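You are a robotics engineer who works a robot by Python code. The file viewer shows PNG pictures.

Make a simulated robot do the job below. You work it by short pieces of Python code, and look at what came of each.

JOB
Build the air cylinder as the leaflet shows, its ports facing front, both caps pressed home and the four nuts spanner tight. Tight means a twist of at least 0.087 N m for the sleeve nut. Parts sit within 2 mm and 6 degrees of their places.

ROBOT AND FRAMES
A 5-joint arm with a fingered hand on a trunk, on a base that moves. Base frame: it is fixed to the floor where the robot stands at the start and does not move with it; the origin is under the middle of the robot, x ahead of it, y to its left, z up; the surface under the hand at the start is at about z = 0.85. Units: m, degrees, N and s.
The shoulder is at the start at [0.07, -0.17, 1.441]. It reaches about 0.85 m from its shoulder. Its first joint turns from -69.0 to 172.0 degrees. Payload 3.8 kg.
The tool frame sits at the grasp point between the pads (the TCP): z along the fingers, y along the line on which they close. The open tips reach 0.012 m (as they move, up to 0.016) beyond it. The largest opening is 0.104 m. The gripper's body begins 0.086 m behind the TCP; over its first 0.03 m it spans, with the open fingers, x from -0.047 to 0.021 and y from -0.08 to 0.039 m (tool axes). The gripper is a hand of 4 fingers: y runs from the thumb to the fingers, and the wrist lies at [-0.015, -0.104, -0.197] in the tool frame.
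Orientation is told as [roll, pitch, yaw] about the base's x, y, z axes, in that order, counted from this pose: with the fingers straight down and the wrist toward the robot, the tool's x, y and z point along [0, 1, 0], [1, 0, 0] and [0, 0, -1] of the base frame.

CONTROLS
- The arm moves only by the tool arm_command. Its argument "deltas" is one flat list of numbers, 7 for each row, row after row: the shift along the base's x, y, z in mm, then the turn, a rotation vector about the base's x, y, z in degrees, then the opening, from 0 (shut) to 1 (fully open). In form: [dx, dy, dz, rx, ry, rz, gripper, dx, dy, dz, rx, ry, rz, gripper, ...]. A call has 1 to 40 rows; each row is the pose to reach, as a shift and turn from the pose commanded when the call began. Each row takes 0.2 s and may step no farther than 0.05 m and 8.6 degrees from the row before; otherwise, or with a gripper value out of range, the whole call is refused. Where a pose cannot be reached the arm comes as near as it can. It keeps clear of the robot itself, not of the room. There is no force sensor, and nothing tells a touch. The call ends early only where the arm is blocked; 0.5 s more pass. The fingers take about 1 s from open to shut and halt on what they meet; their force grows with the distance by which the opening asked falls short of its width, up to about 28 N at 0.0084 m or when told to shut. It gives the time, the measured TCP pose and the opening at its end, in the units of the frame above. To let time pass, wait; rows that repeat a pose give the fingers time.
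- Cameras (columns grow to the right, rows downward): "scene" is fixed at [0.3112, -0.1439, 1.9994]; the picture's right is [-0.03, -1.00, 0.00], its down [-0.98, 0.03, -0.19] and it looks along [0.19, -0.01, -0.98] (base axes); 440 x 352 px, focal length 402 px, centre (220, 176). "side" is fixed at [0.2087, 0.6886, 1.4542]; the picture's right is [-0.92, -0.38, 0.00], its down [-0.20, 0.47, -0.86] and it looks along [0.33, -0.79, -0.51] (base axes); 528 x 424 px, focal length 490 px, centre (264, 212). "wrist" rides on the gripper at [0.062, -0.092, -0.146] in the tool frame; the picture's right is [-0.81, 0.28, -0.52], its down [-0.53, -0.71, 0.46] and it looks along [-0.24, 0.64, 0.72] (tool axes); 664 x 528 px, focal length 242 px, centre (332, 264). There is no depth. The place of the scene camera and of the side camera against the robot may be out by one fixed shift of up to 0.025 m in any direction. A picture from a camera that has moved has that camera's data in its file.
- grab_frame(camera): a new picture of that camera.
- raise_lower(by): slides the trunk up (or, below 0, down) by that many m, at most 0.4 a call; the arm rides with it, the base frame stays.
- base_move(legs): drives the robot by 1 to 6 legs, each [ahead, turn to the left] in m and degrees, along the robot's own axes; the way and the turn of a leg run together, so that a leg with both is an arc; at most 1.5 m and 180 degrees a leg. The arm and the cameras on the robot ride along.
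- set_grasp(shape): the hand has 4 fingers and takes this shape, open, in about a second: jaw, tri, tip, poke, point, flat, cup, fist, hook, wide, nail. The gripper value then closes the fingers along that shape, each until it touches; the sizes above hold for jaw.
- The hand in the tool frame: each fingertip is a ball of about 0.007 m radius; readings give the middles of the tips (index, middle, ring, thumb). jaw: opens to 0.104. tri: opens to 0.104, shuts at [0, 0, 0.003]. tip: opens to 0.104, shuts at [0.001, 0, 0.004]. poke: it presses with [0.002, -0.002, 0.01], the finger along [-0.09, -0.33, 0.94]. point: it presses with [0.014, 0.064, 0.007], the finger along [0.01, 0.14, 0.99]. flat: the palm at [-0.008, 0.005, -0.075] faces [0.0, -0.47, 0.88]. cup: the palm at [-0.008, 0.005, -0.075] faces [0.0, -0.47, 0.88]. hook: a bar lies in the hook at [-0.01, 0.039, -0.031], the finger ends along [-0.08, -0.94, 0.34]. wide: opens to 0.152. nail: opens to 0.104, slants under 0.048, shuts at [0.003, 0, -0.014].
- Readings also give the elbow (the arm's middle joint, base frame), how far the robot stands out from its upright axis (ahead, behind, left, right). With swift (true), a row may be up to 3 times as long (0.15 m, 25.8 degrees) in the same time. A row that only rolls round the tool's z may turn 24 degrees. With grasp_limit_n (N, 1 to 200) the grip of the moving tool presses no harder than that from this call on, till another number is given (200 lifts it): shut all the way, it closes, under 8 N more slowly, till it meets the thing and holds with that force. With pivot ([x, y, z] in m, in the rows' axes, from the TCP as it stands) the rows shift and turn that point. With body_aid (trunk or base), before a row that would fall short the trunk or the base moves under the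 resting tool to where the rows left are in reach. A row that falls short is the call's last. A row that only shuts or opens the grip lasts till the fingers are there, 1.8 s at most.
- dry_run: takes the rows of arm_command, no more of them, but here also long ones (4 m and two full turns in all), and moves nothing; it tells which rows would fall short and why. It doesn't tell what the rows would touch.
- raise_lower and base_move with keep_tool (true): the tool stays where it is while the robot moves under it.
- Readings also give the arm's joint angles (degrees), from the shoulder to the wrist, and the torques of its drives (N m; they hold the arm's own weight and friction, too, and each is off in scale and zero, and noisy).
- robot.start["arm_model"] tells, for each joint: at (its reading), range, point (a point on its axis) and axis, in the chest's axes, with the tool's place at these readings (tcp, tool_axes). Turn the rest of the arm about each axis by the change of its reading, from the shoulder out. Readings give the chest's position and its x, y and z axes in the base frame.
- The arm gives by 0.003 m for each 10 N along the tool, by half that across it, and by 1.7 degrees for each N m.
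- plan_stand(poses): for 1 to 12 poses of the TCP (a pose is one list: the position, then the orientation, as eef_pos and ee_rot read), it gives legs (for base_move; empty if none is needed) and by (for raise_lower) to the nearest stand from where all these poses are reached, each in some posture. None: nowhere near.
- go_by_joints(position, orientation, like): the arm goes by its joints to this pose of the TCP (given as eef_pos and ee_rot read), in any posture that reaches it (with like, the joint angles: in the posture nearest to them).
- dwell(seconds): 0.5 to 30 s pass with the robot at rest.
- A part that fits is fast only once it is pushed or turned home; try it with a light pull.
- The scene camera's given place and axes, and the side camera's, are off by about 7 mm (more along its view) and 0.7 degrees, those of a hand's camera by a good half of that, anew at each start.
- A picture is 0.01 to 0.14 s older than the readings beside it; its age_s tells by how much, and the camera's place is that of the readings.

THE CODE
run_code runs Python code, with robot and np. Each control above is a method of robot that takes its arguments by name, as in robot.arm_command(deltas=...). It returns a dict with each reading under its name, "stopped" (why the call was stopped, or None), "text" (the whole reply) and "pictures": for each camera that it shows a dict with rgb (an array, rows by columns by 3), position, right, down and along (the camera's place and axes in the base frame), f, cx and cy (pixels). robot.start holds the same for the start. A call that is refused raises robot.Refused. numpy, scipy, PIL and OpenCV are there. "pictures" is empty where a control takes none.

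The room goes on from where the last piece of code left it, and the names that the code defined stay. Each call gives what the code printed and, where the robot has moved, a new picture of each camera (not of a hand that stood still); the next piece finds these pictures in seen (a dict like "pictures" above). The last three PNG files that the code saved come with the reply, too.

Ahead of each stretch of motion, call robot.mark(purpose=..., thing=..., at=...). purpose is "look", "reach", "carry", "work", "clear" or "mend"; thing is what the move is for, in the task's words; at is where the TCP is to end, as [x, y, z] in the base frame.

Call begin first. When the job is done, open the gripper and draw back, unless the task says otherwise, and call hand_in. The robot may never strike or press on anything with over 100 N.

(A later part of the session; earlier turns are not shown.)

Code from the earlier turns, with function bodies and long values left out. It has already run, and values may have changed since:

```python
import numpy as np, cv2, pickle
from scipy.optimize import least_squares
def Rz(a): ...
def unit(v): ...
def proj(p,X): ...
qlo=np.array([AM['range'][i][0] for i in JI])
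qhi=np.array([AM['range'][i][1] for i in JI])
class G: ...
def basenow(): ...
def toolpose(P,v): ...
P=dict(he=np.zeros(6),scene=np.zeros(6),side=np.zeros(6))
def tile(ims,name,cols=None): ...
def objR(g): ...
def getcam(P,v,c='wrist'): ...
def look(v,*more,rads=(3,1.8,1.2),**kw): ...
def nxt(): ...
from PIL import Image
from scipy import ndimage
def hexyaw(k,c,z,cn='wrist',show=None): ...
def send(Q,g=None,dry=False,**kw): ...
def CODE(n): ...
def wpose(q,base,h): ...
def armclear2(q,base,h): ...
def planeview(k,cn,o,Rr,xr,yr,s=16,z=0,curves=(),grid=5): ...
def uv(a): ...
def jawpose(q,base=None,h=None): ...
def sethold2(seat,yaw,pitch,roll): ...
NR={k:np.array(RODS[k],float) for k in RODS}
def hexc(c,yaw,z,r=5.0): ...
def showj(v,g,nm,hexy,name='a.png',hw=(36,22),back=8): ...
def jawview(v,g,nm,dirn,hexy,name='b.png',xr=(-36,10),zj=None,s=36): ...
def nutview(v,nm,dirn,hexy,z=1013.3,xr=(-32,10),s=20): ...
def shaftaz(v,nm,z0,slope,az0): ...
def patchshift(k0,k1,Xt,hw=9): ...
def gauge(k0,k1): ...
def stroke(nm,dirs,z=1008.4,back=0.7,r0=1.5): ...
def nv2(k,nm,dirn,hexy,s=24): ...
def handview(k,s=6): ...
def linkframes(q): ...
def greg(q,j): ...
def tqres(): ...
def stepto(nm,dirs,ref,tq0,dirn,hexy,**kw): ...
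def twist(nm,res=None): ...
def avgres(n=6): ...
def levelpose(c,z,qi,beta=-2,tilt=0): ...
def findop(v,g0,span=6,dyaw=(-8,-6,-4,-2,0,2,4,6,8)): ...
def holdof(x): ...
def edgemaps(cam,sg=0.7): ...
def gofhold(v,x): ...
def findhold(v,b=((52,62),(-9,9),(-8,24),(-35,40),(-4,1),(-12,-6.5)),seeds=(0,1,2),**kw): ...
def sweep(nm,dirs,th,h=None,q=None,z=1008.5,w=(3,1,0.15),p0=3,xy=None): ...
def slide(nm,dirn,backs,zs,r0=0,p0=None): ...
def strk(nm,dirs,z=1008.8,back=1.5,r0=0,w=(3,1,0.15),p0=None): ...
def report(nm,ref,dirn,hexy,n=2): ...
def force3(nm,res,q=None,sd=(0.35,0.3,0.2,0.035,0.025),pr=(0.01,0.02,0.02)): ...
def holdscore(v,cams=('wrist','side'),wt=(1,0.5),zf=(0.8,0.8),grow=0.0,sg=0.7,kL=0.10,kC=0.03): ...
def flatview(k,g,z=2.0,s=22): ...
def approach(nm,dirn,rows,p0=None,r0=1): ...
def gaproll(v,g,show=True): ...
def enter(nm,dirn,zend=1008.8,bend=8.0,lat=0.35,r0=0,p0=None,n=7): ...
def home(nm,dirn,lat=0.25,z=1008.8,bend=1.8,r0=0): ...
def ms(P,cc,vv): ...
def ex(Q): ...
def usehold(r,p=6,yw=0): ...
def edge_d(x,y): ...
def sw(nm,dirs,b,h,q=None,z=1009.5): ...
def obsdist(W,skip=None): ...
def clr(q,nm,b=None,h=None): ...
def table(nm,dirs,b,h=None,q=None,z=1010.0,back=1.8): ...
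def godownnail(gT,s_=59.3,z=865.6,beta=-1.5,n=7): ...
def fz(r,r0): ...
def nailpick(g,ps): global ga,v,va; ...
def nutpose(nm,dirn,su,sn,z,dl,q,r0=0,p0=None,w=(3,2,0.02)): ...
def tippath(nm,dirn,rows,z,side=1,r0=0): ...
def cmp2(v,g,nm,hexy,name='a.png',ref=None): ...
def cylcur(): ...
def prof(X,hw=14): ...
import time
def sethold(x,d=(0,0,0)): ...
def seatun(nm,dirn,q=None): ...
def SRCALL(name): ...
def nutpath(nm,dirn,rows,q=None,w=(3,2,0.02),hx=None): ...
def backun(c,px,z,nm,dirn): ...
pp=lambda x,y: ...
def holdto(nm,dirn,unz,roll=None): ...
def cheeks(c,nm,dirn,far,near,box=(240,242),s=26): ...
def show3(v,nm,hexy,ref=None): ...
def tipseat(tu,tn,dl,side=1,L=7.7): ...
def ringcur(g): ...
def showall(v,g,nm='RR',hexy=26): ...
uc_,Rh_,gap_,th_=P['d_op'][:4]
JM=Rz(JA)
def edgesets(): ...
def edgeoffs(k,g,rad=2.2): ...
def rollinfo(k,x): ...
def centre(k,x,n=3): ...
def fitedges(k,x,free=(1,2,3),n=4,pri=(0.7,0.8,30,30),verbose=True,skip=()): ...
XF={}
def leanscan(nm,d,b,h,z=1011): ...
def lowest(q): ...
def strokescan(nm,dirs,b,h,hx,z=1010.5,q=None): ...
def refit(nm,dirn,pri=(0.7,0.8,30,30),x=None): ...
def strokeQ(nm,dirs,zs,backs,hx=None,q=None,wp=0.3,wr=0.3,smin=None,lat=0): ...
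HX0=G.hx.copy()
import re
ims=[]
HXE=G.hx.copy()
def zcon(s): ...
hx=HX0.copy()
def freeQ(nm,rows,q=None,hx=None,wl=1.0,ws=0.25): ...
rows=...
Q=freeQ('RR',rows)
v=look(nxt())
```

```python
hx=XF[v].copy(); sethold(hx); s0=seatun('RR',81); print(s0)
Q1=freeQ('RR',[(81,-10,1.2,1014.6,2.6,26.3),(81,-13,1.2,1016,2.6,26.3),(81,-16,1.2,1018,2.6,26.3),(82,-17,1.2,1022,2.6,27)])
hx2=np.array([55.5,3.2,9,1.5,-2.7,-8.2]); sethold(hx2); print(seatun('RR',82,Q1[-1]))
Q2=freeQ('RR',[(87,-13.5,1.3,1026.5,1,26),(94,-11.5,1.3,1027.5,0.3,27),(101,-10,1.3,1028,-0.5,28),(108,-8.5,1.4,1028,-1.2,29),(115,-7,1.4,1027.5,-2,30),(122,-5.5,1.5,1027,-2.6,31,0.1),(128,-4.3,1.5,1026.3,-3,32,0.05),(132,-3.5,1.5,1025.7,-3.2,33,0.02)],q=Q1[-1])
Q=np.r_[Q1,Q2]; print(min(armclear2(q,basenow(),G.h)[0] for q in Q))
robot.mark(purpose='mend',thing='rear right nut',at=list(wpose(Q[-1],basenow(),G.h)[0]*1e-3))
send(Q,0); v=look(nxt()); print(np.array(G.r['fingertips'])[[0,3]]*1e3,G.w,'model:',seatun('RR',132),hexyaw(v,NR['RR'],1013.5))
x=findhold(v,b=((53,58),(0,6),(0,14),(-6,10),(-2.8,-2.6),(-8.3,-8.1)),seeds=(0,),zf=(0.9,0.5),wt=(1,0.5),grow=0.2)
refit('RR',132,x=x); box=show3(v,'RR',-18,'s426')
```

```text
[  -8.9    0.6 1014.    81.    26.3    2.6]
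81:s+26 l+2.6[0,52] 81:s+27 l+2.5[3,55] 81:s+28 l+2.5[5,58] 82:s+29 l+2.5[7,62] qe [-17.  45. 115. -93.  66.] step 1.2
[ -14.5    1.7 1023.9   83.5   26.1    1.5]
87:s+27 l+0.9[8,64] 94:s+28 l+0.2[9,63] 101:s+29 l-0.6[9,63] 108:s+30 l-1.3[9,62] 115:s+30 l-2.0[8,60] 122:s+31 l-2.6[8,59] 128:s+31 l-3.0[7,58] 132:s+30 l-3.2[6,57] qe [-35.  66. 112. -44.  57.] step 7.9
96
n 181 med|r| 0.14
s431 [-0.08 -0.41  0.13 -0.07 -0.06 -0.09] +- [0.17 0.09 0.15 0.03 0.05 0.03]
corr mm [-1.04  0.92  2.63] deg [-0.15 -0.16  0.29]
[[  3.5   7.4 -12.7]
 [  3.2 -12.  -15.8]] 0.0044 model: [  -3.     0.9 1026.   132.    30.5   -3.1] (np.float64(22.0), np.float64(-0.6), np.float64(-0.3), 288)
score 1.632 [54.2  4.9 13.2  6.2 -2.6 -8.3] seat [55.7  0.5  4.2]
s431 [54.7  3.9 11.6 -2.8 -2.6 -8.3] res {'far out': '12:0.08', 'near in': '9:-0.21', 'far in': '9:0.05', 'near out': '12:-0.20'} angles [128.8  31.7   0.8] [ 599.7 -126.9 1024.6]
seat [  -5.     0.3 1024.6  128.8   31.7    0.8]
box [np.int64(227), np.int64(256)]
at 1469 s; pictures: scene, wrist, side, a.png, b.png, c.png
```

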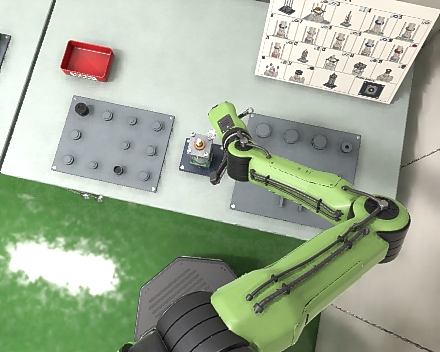

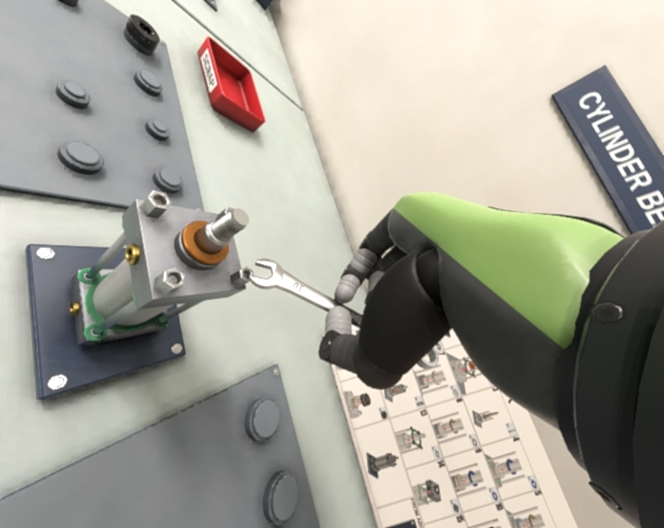

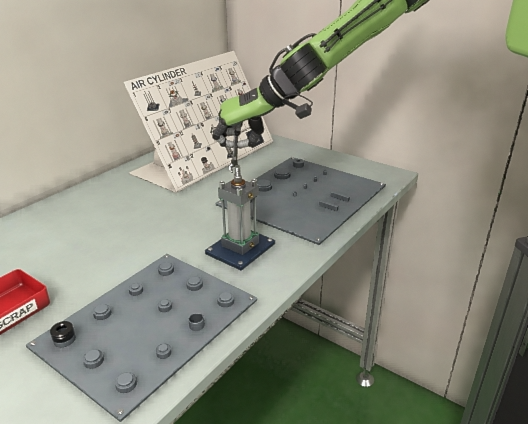

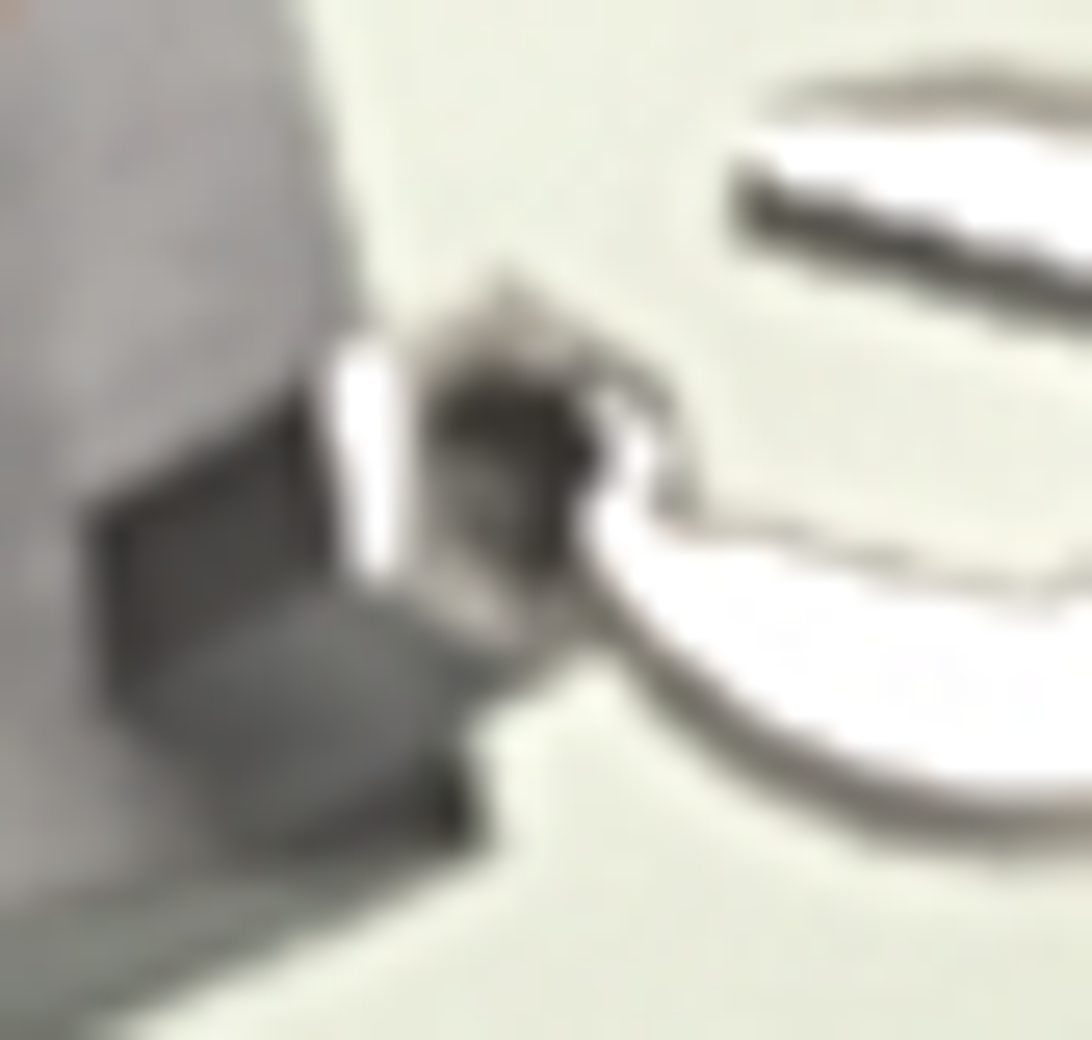

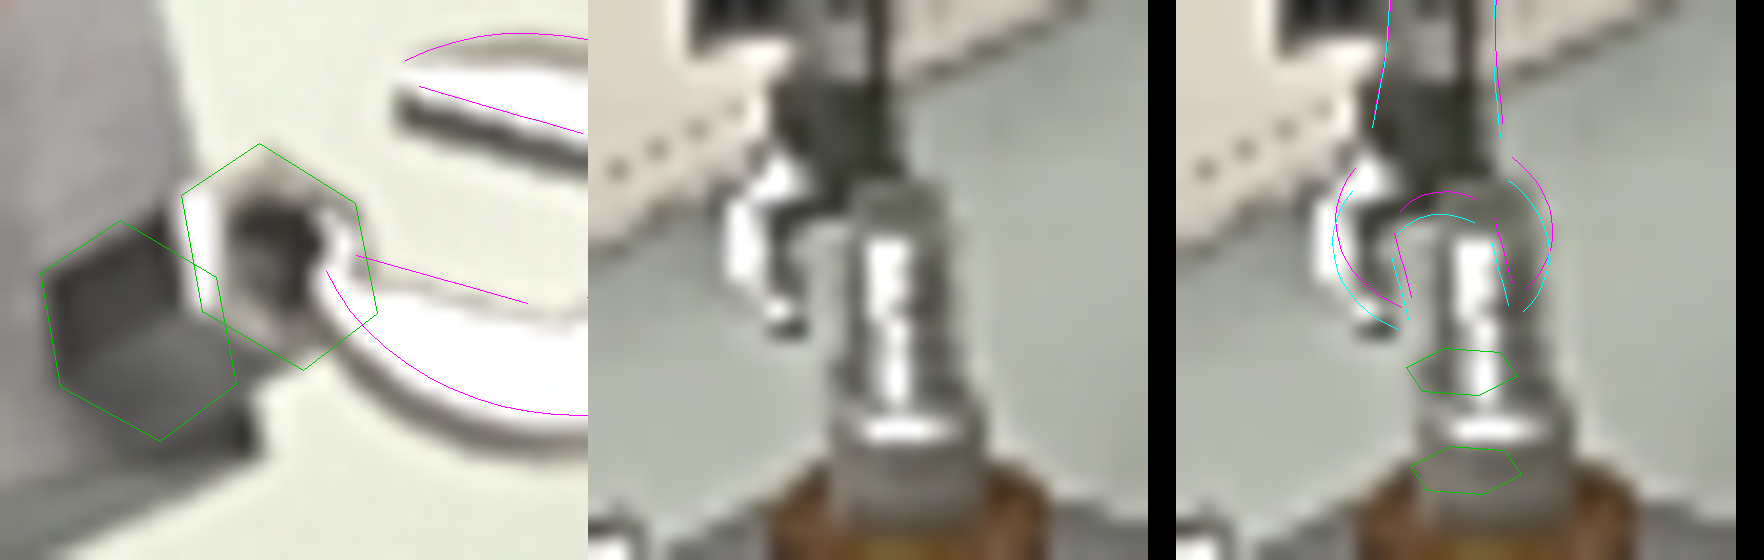

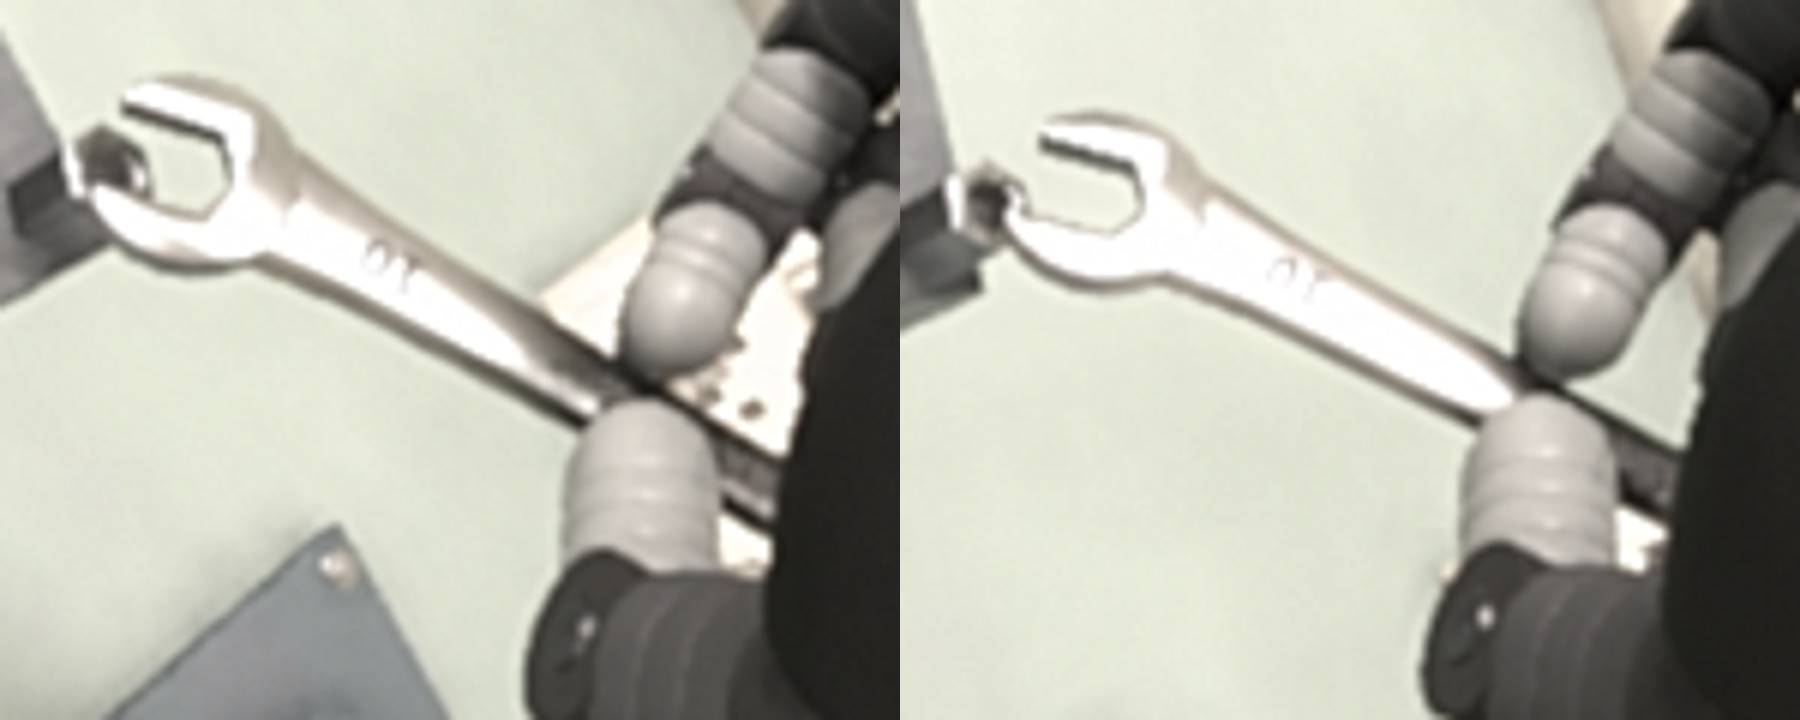

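```python
def fitboth(k,x,span=4,bias=0.0,verbose=True,fixroll=False):
    """the hand camera leaves the depth along its ray open: the side camera settles it"""
    x=fitedges(k,x,pri=(1.5,0.3,30,0.3 if fixroll else 30),verbose=False); sc=holdscore(k,cams=('side',),wt=(1,),zf=(0.7,0.7),grow=0.2); p,R=toolpose(P,k); c=getcam(P,k)
    ho,hR=holdof(x); ray=unit(R.T@(p*1e3+R@ho-c['position']*1e3)); out=[]
    def along(t):
        return np.r_[least_squares(lambda y:holdof(np.r_[y,x[3:]])[0]-(ho+t*ray),x[:3]).x,x[3:]]
    ts=np.arange(-2*span,2*span+0.1,0.25); s=np.array([sc(along(t)) for t in ts]); t=ts[np.argmax(ndimage.gaussian_filter1d(s,2))]
    x=fitedges(k,along(t+bias),pri=(0.5,0.15,30,0.3 if fixroll else 30),verbose=verbose)
    if verbose: print('   side scores',s[::4].round(2).tolist(),'best',t)
    return x
for k,d in (('s412',116),('s416',116),('s418',116),('s419',116),('s426',116),('s427',116),('s431',132)):
    x=fitboth(k,XF[k]); dd=gofhold(k,x)[:2]-NR['RR']; print('      u,n',(dd@uv(d)).round(1),(dd@uv(d+90)).round(1))
```

```text
s412 [56.1  5.6  2.1 -2.1 -2.7 -8.2] res {'far out': '12:0.06', 'near in': '7:-0.13', 'far in': '9:0.07', 'near out': '10:-0.07'} angles [111.4  32.4   7.6] [ 601.8 -123.7 1019.3]
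   side scores [1.08, 1.04, 1.01, 1.03, 1.0, 0.87, 0.79, 0.82, 0.86, 0.87, 0.86, 0.86, 0.86, 0.76, 0.79, 0.8, 0.78] best -8.0
      u,n -2.9 -4.4
s416 [ 57.4   2.1 -12.2  -5.6  -2.7  -8.2] res {'far out': '11:-0.08', 'near in': '6:-0.14', 'far in': '0:-1.25', 'near out': '7:-0.29'} angles [114.7  14.6   8.3] [ 596.1 -123.8 1016. ]
   side scores [0.96, 0.95, 0.95, 1.01, 0.99, 0.9, 1.1, 1.17, 1.16, 1.13, 1.08, 1.06, 1.02, 0.96, 0.84, 0.83, 0.92] best -0.75
      u,n -0.4 0.8
s418 [ 58.6   2.7 -14.1  -4.9  -2.7  -8.2] res {'far out': '11:0.00', 'near in': '3:-1.13', 'far in': '3:-1.16', 'near out': '12:0.00'} angles [115.6  14.6   8.4] [ 597.6 -125.9 1016.7]
   side scores [0.93, 0.91, 0.88, 0.88, 0.95, 1.04, 1.15, 1.18, 1.15, 1.14, 1.11, 1.06, 0.98, 0.84, 0.82, 0.9, 0.94] best -1.25
      u,n -3.0 0.4
s419 [ 57.9   3.1 -18.2  -5.9  -2.7  -8.2] res {'far out': '12:-0.01', 'near in': '4:-0.41', 'far in': '3:-0.82', 'near out': '12:-0.01'} angles [114.5   9.5   8.1] [ 597.9 -126.4 1015.8]
   side scores [1.0, 0.98, 0.98, 1.12, 1.22, 1.23, 1.25, 1.26, 1.25, 1.22, 1.16, 1.08, 0.99, 0.88, 0.92, 1.0, 1.01] best -1.0
      u,n -3.6 0.3
s426 [56.8  1.8  4.5  2.9 -2.7 -8.2] res {'far out': '12:-0.07', 'near in': '4:-0.57', 'far in': '9:-0.06', 'near out': '10:-0.07'} angles [116.7  23.5  -4.9] [ 597.2 -126.5 1021.4]
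   side scores [0.95, 0.99, 0.99, 0.96, 1.0, 1.05, 1.07, 1.01, 1.12, 1.18, 1.17, 1.14, 1.06, 0.98, 0.93, 0.88, 0.78] best 1.25
      u,n -3.4 1.0
s427 [56.8  3.   4.8  5.6 -2.7 -8.2] res {'far out': '11:-0.05', 'near in': '0:-1.95', 'far in': '0:-1.77', 'near out': '11:-0.01'} angles [116.4  29.3  -2.7] [ 598.8 -126.3 1010.8]
   side scores [0.99, 0.97, 0.93, 0.91, 0.91, 0.88, 0.9, 1.0, 1.08, 1.11, 1.12, 1.14, 1.12, 1.07, 0.99, 0.9, 0.84] best 3.25
      u,n -4.0 -0.6
s431 [55.   4.7 12.7 -1.7 -2.6 -8.3] res {'far out': '12:0.02', 'near in': '9:-0.25', 'far in': '9:0.00', 'near out': '12:-0.24'} angles [128.4  33.   -0.1] [ 600.6 -126.9 1023.7]
   side scores [0.75, 0.79, 0.83, 0.83, 0.8, 0.8, 0.94, 1.05, 1.1, 1.15, 1.15, 1.05, 1.0, 1.02, 1.03, 1.02, 0.96] best 1.5
      u,n -5.6 -0.4
at 1469 s; pictures: none, as the robot has not moved
```

```python
BGK=['s400','s401','s402','s403','s406','s407','s421','s422','s423']
def sideimg(k): 
    a=getcam(P,k,'side')['rgb'].astype(np.float32); return a*(150/a[200:300,60:160].mean((0,1)))
BG=np.median([sideimg(k) for k in BGK],0)
def headpolys():
    a=np.radians(np.linspace(30,150,14)); J=JM[:2,:2]; out=[]
    for s in (1,-1):
        arc=np.c_[uc_+Rh_*np.cos(a),s*Rh_*np.sin(a)]; out.append((np.r_[[[7.3,s*gap_]],arc,[[-12.6,0],[-5.8,0],[-2.9,s*gap_]]]@J.T,th_))
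    out.append((np.array([[-9,6.0],[-15,5.2],[-24,4.1],[-40,3.8],[-40,-6.6],[-24,-6.9],[-15,-8.0],[-8,-9.0]]),1.3)); return out
HP=headpolys()
def cover(c,g,box,ss=6):
    M=np.zeros(((box[3]-box[1])*ss,(box[2]-box[0])*ss),np.uint8); Rr=objR(g)
    for p,t in HP:
        for z in np.linspace(-t,t,7): cv2.fillPoly(M,[np.round(((proj(c,(g[:3]+np.c_[p,0*p[:,0]+z]@Rr.T)*1e-3)-box[:2])*ss-0.5)*8).astype(np.int32)],255,shift=3)
    return cv2.resize(M,None,fx=1/ss,fy=1/ss,interpolation=cv2.INTER_AREA)/255.
def occl(c,box,far,ss=4):
    M=np.zeros(((box[3]-box[1])*ss,(box[2]-box[0])*ss),np.uint8); cyl=[((580.2,-96),5.8,1025,1046.3),((580.2,-96),7.85,1014,1025.5),((580.2,-96),14,1002,1014)] if far else []
    for xy,r,z0,z1 in cyl+[(NR[n],5.8,1002,1013.6) for n in NR]:
        X=np.r_[circ0(xy,r+0.3,z0,20),circ0(xy,r+0.3,z1,20)]; cv2.fillConvexPoly(M,cv2.convexHull(np.round((proj(c,X*1e-3)-box[:2])*ss).astype(np.int32)),255)
    return cv2.resize(M,None,fx=1/ss,fy=1/ss,interpolation=cv2.INTER_AREA)/255.
def sidescan(k,gs,show=None):
    c=getcam(P,k,'side'); g=gs[len(gs)//2]; u=proj(c,(g[:3]-objR(g)[:,0]*12)*1e-3).round().astype(int); box=np.array([u[0]-26,u[1]-26,u[0]+26,u[1]+26]); sl=np.s_[box[1]:box[3],box[0]:box[2]]
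    A=sideimg(k)[sl]; B=BG[sl]; D=np.tanh((np.abs(A-B).max(2)/28)**2); ok=1-occl(c,box,(g[:2]-[580.2,-96])@uv(116)<0)
    yy,xx=np.mgrid[box[1]:box[3],box[0]:box[2]]+0.5; e=proj(c,(g[:3]+objR(g)@[-33,-1.4,0])*1e-3).ravel(); t=unit(proj(c,g[:3]*1e-3).ravel()-e); ok=ok*(((xx-e[0])*t[0]+(yy-e[1])*t[1])>0)
    Ms=[cv2.GaussianBlur(cover(c,g_,box),(0,0),0.55) for g_ in gs]; s=np.array([-(ok*(np.clip(m*1.6,0,1)-D)**2).sum() for m in Ms]); i=s.argmax()
    if show is not None: show.append(Image.fromarray((np.dstack([D*ok,np.clip(Ms[i]*1.6,0,1)*ok,0.3*(1-ok)])*255).astype(np.uint8)).resize((260,260),Image.NEAREST))
    return s
def fitboth(k,x,span=4,bias=0.0,verbose=True,show=None):
    """the hand camera leaves the depth along its ray open: the side camera settles it"""
    x=fitedges(k,x,pri=(1.5,0.3,30,30),verbose=False); p,R=toolpose(P,k); c=getcam(P,k)
    ho,hR=holdof(x); ray=unit(R.T@(p*1e3+R@ho-c['position']*1e3))
    def along(t): return np.r_[least_squares(lambda y:holdof(np.r_[y,x[3:]])[0]-(ho+t*ray),x[:3]).x,x[3]+0.8*t,x[4:]]
    ts=np.arange(-1.5*span,1.5*span+0.1,0.25); s=sidescan(k,[gofhold(k,along(t)) for t in ts],show); t=ts[np.argmax(ndimage.gaussian_filter1d(s,1))]
    x=fitedges(k,along(t+bias),pri=(0.5,0.1,30,30),verbose=verbose)
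    if verbose: print('   side',(s[::4]-s.max()).round().astype(int).tolist(),'best',t)
    return x
ims=[]
for k,d in (('s412',116),('s413',116),('s414',116),('s416',116),('s418',116),('s419',116),('s426',116),('s427',116),('s430',81),('s431',132)):
    x=fitboth(k,XF[k],show=ims); dd=gofhold(k,x)[:2]-NR['RR']; print('      u,n',(dd@uv(d)).round(1),(dd@uv(d+90)).round(1))
tile(ims,'a.png',cols=5)
```

```text
s412 [56.   4.9  1.1 -2.9 -2.7 -8.2] res {'far out': '12:0.09', 'near in': '6:-0.07', 'far in': '9:0.12', 'near out': '10:0.00'} angles [111.8  31.2   8.5] [ 601.  -123.4 1020.2]
   side [-9, -7, -5, -2, 0, 0, -2, -3, -5, -8, -12, -15, -17] best -1.25
      u,n -2.2 -3.8
s413 [56.1  6.  -1.9 -4.2 -2.7 -8.2] res {'far out': '12:0.00', 'near in': '5:-0.14', 'far in': '0:-1.64', 'near out': '11:-0.13'} angles [111.4  26.7   7.8] [ 596.7 -123.8 1016.9]
   side [-20, -17, -13, -9, -5, -2, 0, 0, -2, -5, -8, -10, -13] best 0.5
      u,n -0.8 0.2
s414 [55.9  3.9 -4.4 -5.4 -2.7 -8.2] res {'far out': '12:-0.05', 'near in': '5:-0.34', 'far in': '0:-1.27', 'near out': '7:-0.34'} angles [114.3  20.8   6.7] [ 596.5 -124.  1016.4]
   side [-17, -15, -12, -9, -6, -2, 0, 0, -1, -3, -8, -12, -14] best 0.75
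      u,n -0.8 0.5
s416 [ 57.3   2.5 -11.6  -5.1  -2.7  -8.2] res {'far out': '12:-0.06', 'near in': '6:-0.19', 'far in': '0:-1.35', 'near out': '8:-0.28'} angles [114.4  15.3   7.8] [ 596.6 -123.9 1015.5]
   side [-15, -13, -10, -6, -3, -1, 0, -1, -3, -6, -8, -11, -13] best 0.0
      u,n -0.8 0.4
s418 [ 58.4   3.1 -13.6  -4.5  -2.7  -8.2] res {'far out': '11:-0.01', 'near in': '3:-0.65', 'far in': '3:-1.15', 'near out': '12:0.02'} angles [115.2  15.3   7.9] [ 598.  -126.1 1016.3]
   side [-14, -10, -6, -3, -1, 0, 0, -2, -4, -7, -10, -12, -15] best -0.5
      u,n -3.4 0.0
s419 [ 57.9   3.1 -18.2  -5.9  -2.7  -8.2] res {'far out': '12:-0.03', 'near in': '4:-0.42', 'far in': '3:-0.83', 'near out': '12:-0.01'} angles [114.5   9.5   8.1] [ 597.9 -126.4 1015.8]
   side [-12, -9, -6, -3, -1, 0, -1, -3, -6, -9, -11, -14, -17] best -1.0
      u,n -3.6 0.3
s426 [56.8  1.7  4.3  2.8 -2.7 -8.2] res {'far out': '12:-0.08', 'near in': '4:-0.46', 'far in': '9:-0.06', 'near out': '11:-0.06'} angles [116.8  23.4  -4.8] [ 597.  -126.5 1021.5]
   side [-19, -16, -11, -7, -5, -3, -1, 0, -1, -4, -7, -12, -15] best 1.0
      u,n -3.3 1.1
s427 [56.8  1.8  2.9  2.4 -2.7 -8.2] res {'far out': '12:-0.05', 'near in': '0:-1.87', 'far in': '0:-1.62', 'near out': '11:-0.05'} angles [116.1  26.6   0. ] [ 597.4 -125.8 1012.5]
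   side [-22, -18, -15, -12, -8, -4, -1, 0, -1, -3, -7, -10, -13] best 1.0
      u,n -2.8 0.5
s430 [54.1  3.5 10.9 -0.1 -2.7 -8.2] res {'far out': '11:0.06', 'near in': '8:0.01', 'far in': '8:0.06', 'near out': '11:-0.01'} angles [81.3 25.   3.4] [ 594.  -131.2 1014.9]
   side [-3, -2, -2, -1, -1, 0, 0, -1, -1, -2, -2, -3, -4] best -1.25
      u,n -8.5 1.2
s431 [55.2  5.3 13.6 -0.5 -2.6 -8.3] res {'far out': '12:-0.03', 'near in': '6:-0.39', 'far in': '9:0.00', 'near out': '12:-0.19'} angles [128.4  34.2  -1.2] [ 601.4 -126.8 1022.9]
   side [-52, -45, -39, -32, -24, -16, -10, -4, -1, 0, -3, -7, -13] best 2.5
      u,n -6.0 -1.0
at 1469 s; pictures: a.png
```

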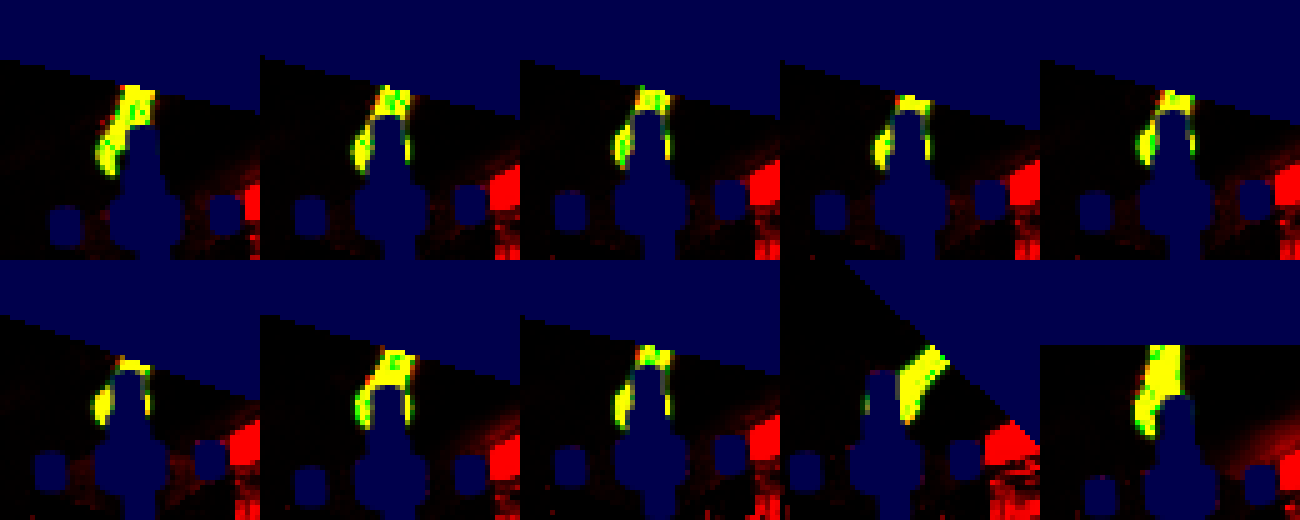

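```python
def hexfit(ks,nm,y0,span=12,ztop=1013.4,show=None):
    ys=np.arange(y0-span,y0+span+0.1,1.0); tot=np.zeros(len(ys)); o=[]
    for k in ks:
        c=getcam(P,k); A=np.log(c['rgb'].astype(float).mean(2)+25); gx=ndimage.gaussian_filter(A,0.6,order=(0,1)); gy=ndimage.gaussian_filter(A,0.6,order=(1,0)); d=c['position'][:2]*1e3-NR[nm]; S=[]; sh=[]
        for y in ys:
            a=y+60*np.arange(6); N=np.array([uv(t) for t in a]); C=np.array([5.77*uv(t+30) for t in a]); vis=N@d>0.12*np.linalg.norm(d); segs=[]
            for j in range(6):
                p,q=NR[nm]+C[j-1],NR[nm]+C[j]; segs.append((np.r_[p,ztop-0.3],np.r_[q,ztop-0.3]))
                if vis[j]: segs.append((np.r_[p,1002.2],np.r_[q,1002.2]))
                if vis[j] or vis[(j+1)%6]: segs.append((np.r_[q,1003.5],np.r_[q,ztop-1.5]))
            t=np.linspace(0.15,0.85,6)[:,None]; U=np.array([proj(c,(p+t*(q-p))*1e-3) for p,q in segs]); T=U[:,-1]-U[:,0]; Ln=np.linalg.norm(T,axis=1); T/=Ln[:,None]; best=(-1,0,0)
            for du in np.arange(-1.2,1.21,0.2):
                for dv in np.arange(-1.2,1.21,0.2):
                    uu=(U+[du,dv]-0.5).reshape(-1,2)[:,::-1].T; g=(ndimage.map_coordinates(gx,uu,order=1).reshape(U.shape[:2])*T[:,1:]-ndimage.map_coordinates(gy,uu,order=1).reshape(U.shape[:2])*T[:,:1])
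                    s=(np.sqrt(np.abs(g.mean(1)))*np.minimum(Ln,10)).sum()/np.minimum(Ln,10).sum()
                    if s>best[0]: best=(s,du,dv)
            S.append(best[0]); sh.append(best[1:])
        S=ndimage.gaussian_filter1d(np.array(S),1.5,mode='nearest'); tot+=S; i=S.argmax(); o.append('%s %.0f (%.3f, shift %.1f %.1f)'%(k,ys[i],S[i]-S.min(),*sh[i]))
    print(nm,'; '.join(o),'->',ys[tot.argmax()]); return ys[tot.argmax()]
t0=time.time(); hexfit(['s420','s411','s409','s426'],'RR',26); hexfit(['s430','s431'],'RR',-18)
for nm,y in (('FR',-28),('RL',13),('FL',12)): hexfit(['s428','s429','s430','s431'],nm,y)
print(time.time()-t0)
```

```text
RR s420 28 (0.020, shift -0.0 -0.0); s411 15 (0.041, shift -0.2 0.2); s409 22 (0.025, shift 0.2 -0.0); s426 21 (0.039, shift 0.4 -0.4) -> 21.0
RR s430 -13 (0.033, shift -0.8 0.2); s431 -28 (0.047, shift -0.6 0.8) -> -20.0
FR s428 -36 (0.035, shift -0.6 0.8); s429 -16 (0.033, shift -0.2 1.2); s430 -30 (0.045, shift -1.2 0.2); s431 -21 (0.047, shift -1.2 -0.2) -> -25.0
RL s428 12 (0.023, shift 0.4 -0.4); s429 16 (0.020, shift 0.4 0.4); s430 16 (0.045, shift -0.0 -0.4); s431 25 (0.015, shift -0.4 1.0) -> 16.0
FL s428 13 (0.053, shift -0.6 0.2); s429 10 (0.035, shift 0.6 1.0); s430 16 (0.040, shift -1.2 -0.4); s431 14 (0.068, shift -0.4 -0.4) -> 14.0
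7.796022176742554
at 1469 s; pictures: none, as the robot has not moved
```

```python
def hexviews(ks,nm,ys,name='a.png',s=30,z=1013.3):
    ims=[]
    for k in ks:
        c=getcam(P,k); X=np.r_[NR[nm],z]; ims.append(planeview(k,'wrist',X,np.eye(3),(-11,8),(-9,9),s=s,z=0,curves=[],grid=50))
        for y in ys: ims.append(planeview(k,'wrist',X,np.eye(3),(-11,8),(-9,9),s=s,z=0,curves=[(hexc((0,0),y,0),(0,255,0))],grid=50))
    tile(ims,name,cols=len(ys)+1)
hexviews(['s430','s431'],'RR',(-14,-20),s=30)
```

```text
at 1469 s; pictures: a.png
```

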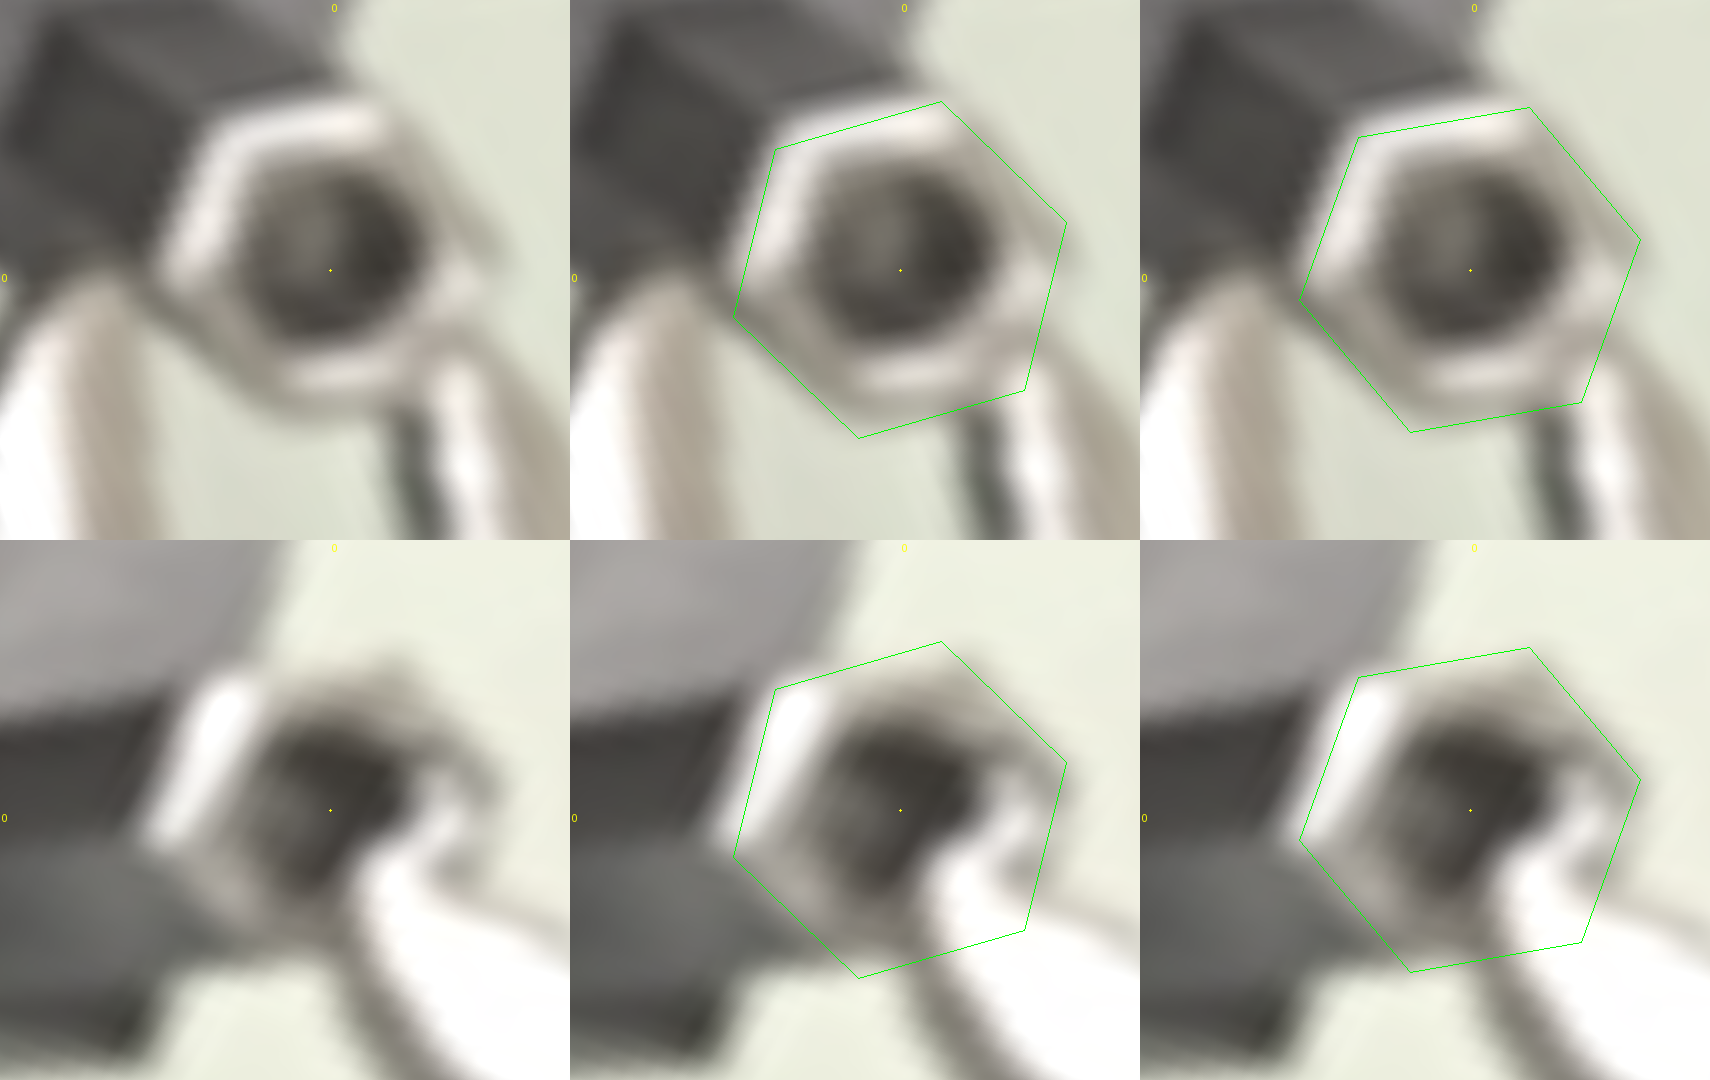

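```python
def refit(nm,dirn,x=None,bias=0.6):
    XF[v]=fitboth(v,G.hx if x is None else x,bias=bias,verbose=False); sethold(XF[v]); print('hold',XF[v].round(1),'seat',seatun(nm,dirn))
def dropon(nm,dirn,lean=-3.5,back=2.7,zend=None):
    s0=seatun(nm,dirn); q,a=nutpose(nm,dirn,-back,1.3,1018,0,G.q,r0=lean); zc=zcon(a[1]); zend=zc-7.0 if zend is None else zend; print('slope %.0f, touches at %.1f'%(a[1],zc))
    mid=(0.5*(s0[0]-back),0.4*s0[1]+0.6*1.4,max(0.5*(s0[2]+zc+0.8),zc+2),0.5*(s0[5]+lean),0.5*(s0[3]-dirn))
    rows=[mid,(-back,1.5,zc+0.8,lean,0),(-back,1.3,zc-1.2,lean,0),(-back,0.5,zc-1.7,lean*0.95,0),(-back,-0.4,zc-2.0,lean*0.85,0),(-back,-1.2,zc-2.4,lean*0.65,0),(-back,-1.3,zc-3.0,lean*0.35,0),(-back,-0.7,zc-3.7,0,0),(-back,-0.1,zc-4.6,0.8,0),(-back,0.2,0.5*(zc-4.6+zend),1.0,0),(-back,0.15,zend,0.6,0)]
    Q=nutpath(nm,dirn,rows); assert np.abs(np.diff(np.r_[[G.q],Q],axis=0)).max()<8
    robot.mark(purpose='work',thing=NAMES[nm],at=list(wpose(Q[-1],basenow(),G.h)[0]*1e-3)); send(Q,0)
NAMES={'RR':'rear right nut','RL':'rear left nut','FL':'front left nut','FR':'front right nut'}
refit('RR',128,x=XF['s431']); XFREE=G.hx.copy()
dropon('RR',128); v=look(nxt()); print(np.array(G.r['fingertips'])[[0,3]]*1e3,G.w,'if free:',seatun('RR',128))
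refit('RR',128); box=show3(v,'RR',-22,'s431')
```

```text
hold [55.4  5.6 14.1  0.4 -2.6 -8.3] seat [  -6.1   -1.8 1022.4  128.5   34.9   -1.9]
slope 28, touches at 1018.5
end [128.   39.3   0.6] [-29.9  58.2 112.5 -51.3  44.3] clear [ 3.  47.7] step 5.2
Traceback (most recent call last):
  File "code750", line 11, in <module>
    dropon('RR',128); v=look(nxt()); print(np.array(G.r['fingertips'])[[0,3]]*1e3,G.w,'if free:',seatun('RR',128))
                        ~~~~^^^^^^^
  File "code747", line 17, in occl
    M=np.zeros(((box[3]-box[1])*ss,(box[2]-box[0])*ss),np.uint8); cyl=[((580.2,-96),5.8,1025,1046.3),((580.2,-96),7.85,1014,1025.5),((580.2,-96),14,1002,1014)] if far else []
                 ~~~^^^
KeyError: 3
at 1472 s; pictures: scene, wrist, side
```

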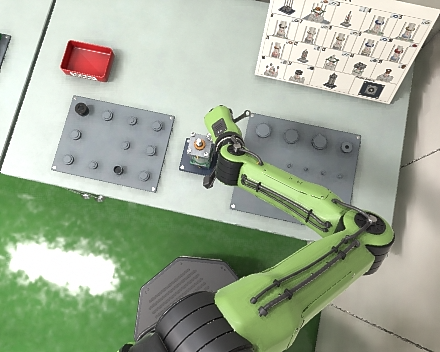

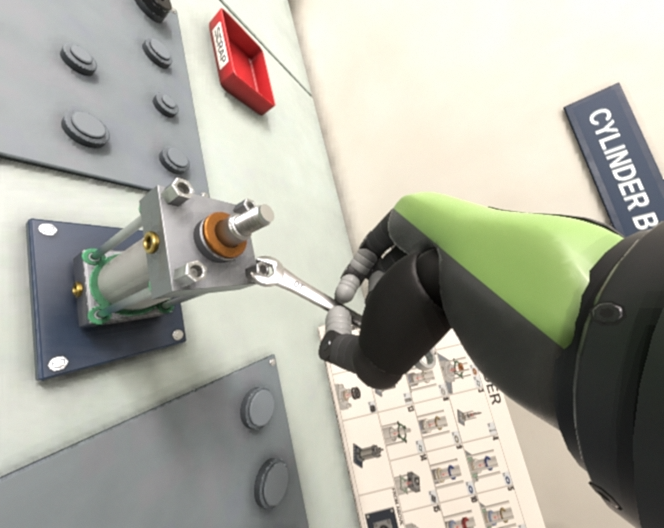

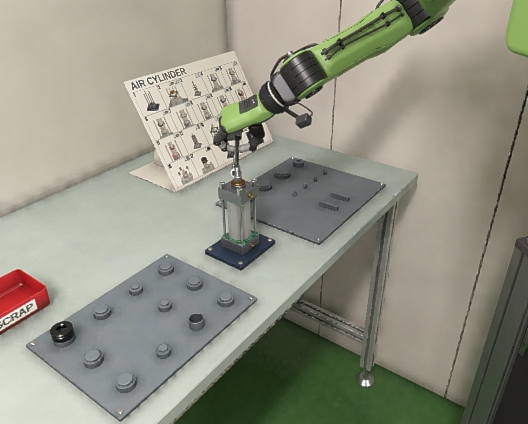

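```python
import glob
mine=['occl','cover','headpolys','HP','BG','BGK','centre','ES','JM','JA','edgesets','edgeoffs','lowest','refit','sethold','nutpath','seatun','cheeks','backun','pp','show3','hexfit','zcon','NAMES','sideimg','sidescan','fitboth','fitedges','holdto','dropon','freeQ','strokeQ','ringcur','showall','leanscan','tipseat','XF','HN','XH','hexviews','box','rows','dirs','ref','res','hx','L','S','a','c','u','d']
libs={f:open(f).read() for f in glob.glob('lib*.py')}
for n in mine[:40]:
    hit=[f for f,s in libs.items() if re.search(r'^(def '+n+r'\(|'+n+r'\s*=)',s,re.M)]
    if hit: print(n,hit)
occl_side=occl
src=CODE(747); i=src.index('def sidescan'); j=src.index('def fitboth'); exec(src[i:j].replace('occl(','occl_side('))
f=sorted([f for f,s in libs.items() if re.search(r'^def occl\(',s,re.M)],key=lambda f:int(re.findall(r'\d+',f)[0]))
print(f)
```

```text
occl ['lib7.py']
sethold ['lib12.py']
['lib7.py']
at 1472 s; pictures: none, as the robot has not moved
```

```python
def restore(n,f):
    L=libs[f].split('\n'); i=max(j for j,l in enumerate(L) if l.startswith('def '+n+'(')); out=[L[i]]
    for l in L[i+1:]:
        if l and not l.startswith(' '): break
        out.append(l)
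    exec('\n'.join(out),globals())
later=[k for k in range(1,703) if re.search(r'^def occl\(',CODE(k) or '',re.M)]; print(later)
restore('occl','lib7.py')
v=look(nxt()); print(np.array(G.r['fingertips'])[[0,3]]*1e3,G.w,'if free:',seatun('RR',128))
refit('RR',128); box=show3(v,'RR',-22,'s431')
```

```text
[23]
n 188 med|r| 0.11
s433 [ 0.07  0.27  0.45 -0.14 -0.04 -0.02] +- [0.18 0.1  0.14 0.03 0.06 0.03]
corr mm [-0.73  1.15  2.69] deg [-0.48 -0.01  0.54]
[[  3.5   7.4 -12.7]
 [  3.2 -12.  -15.8]] 0.0044 if free: [  -2.8    0.1 1011.3  128.2   39.5    0.9]
hold [55.2  5.5 10.8 -1.  -2.6 -8.3] seat [  -0.9    0.3 1014.   128.1   35.8    1.4]
box [np.int64(243), np.int64(252)]
at 1472 s; pictures: a.png, b.png, c.png
```

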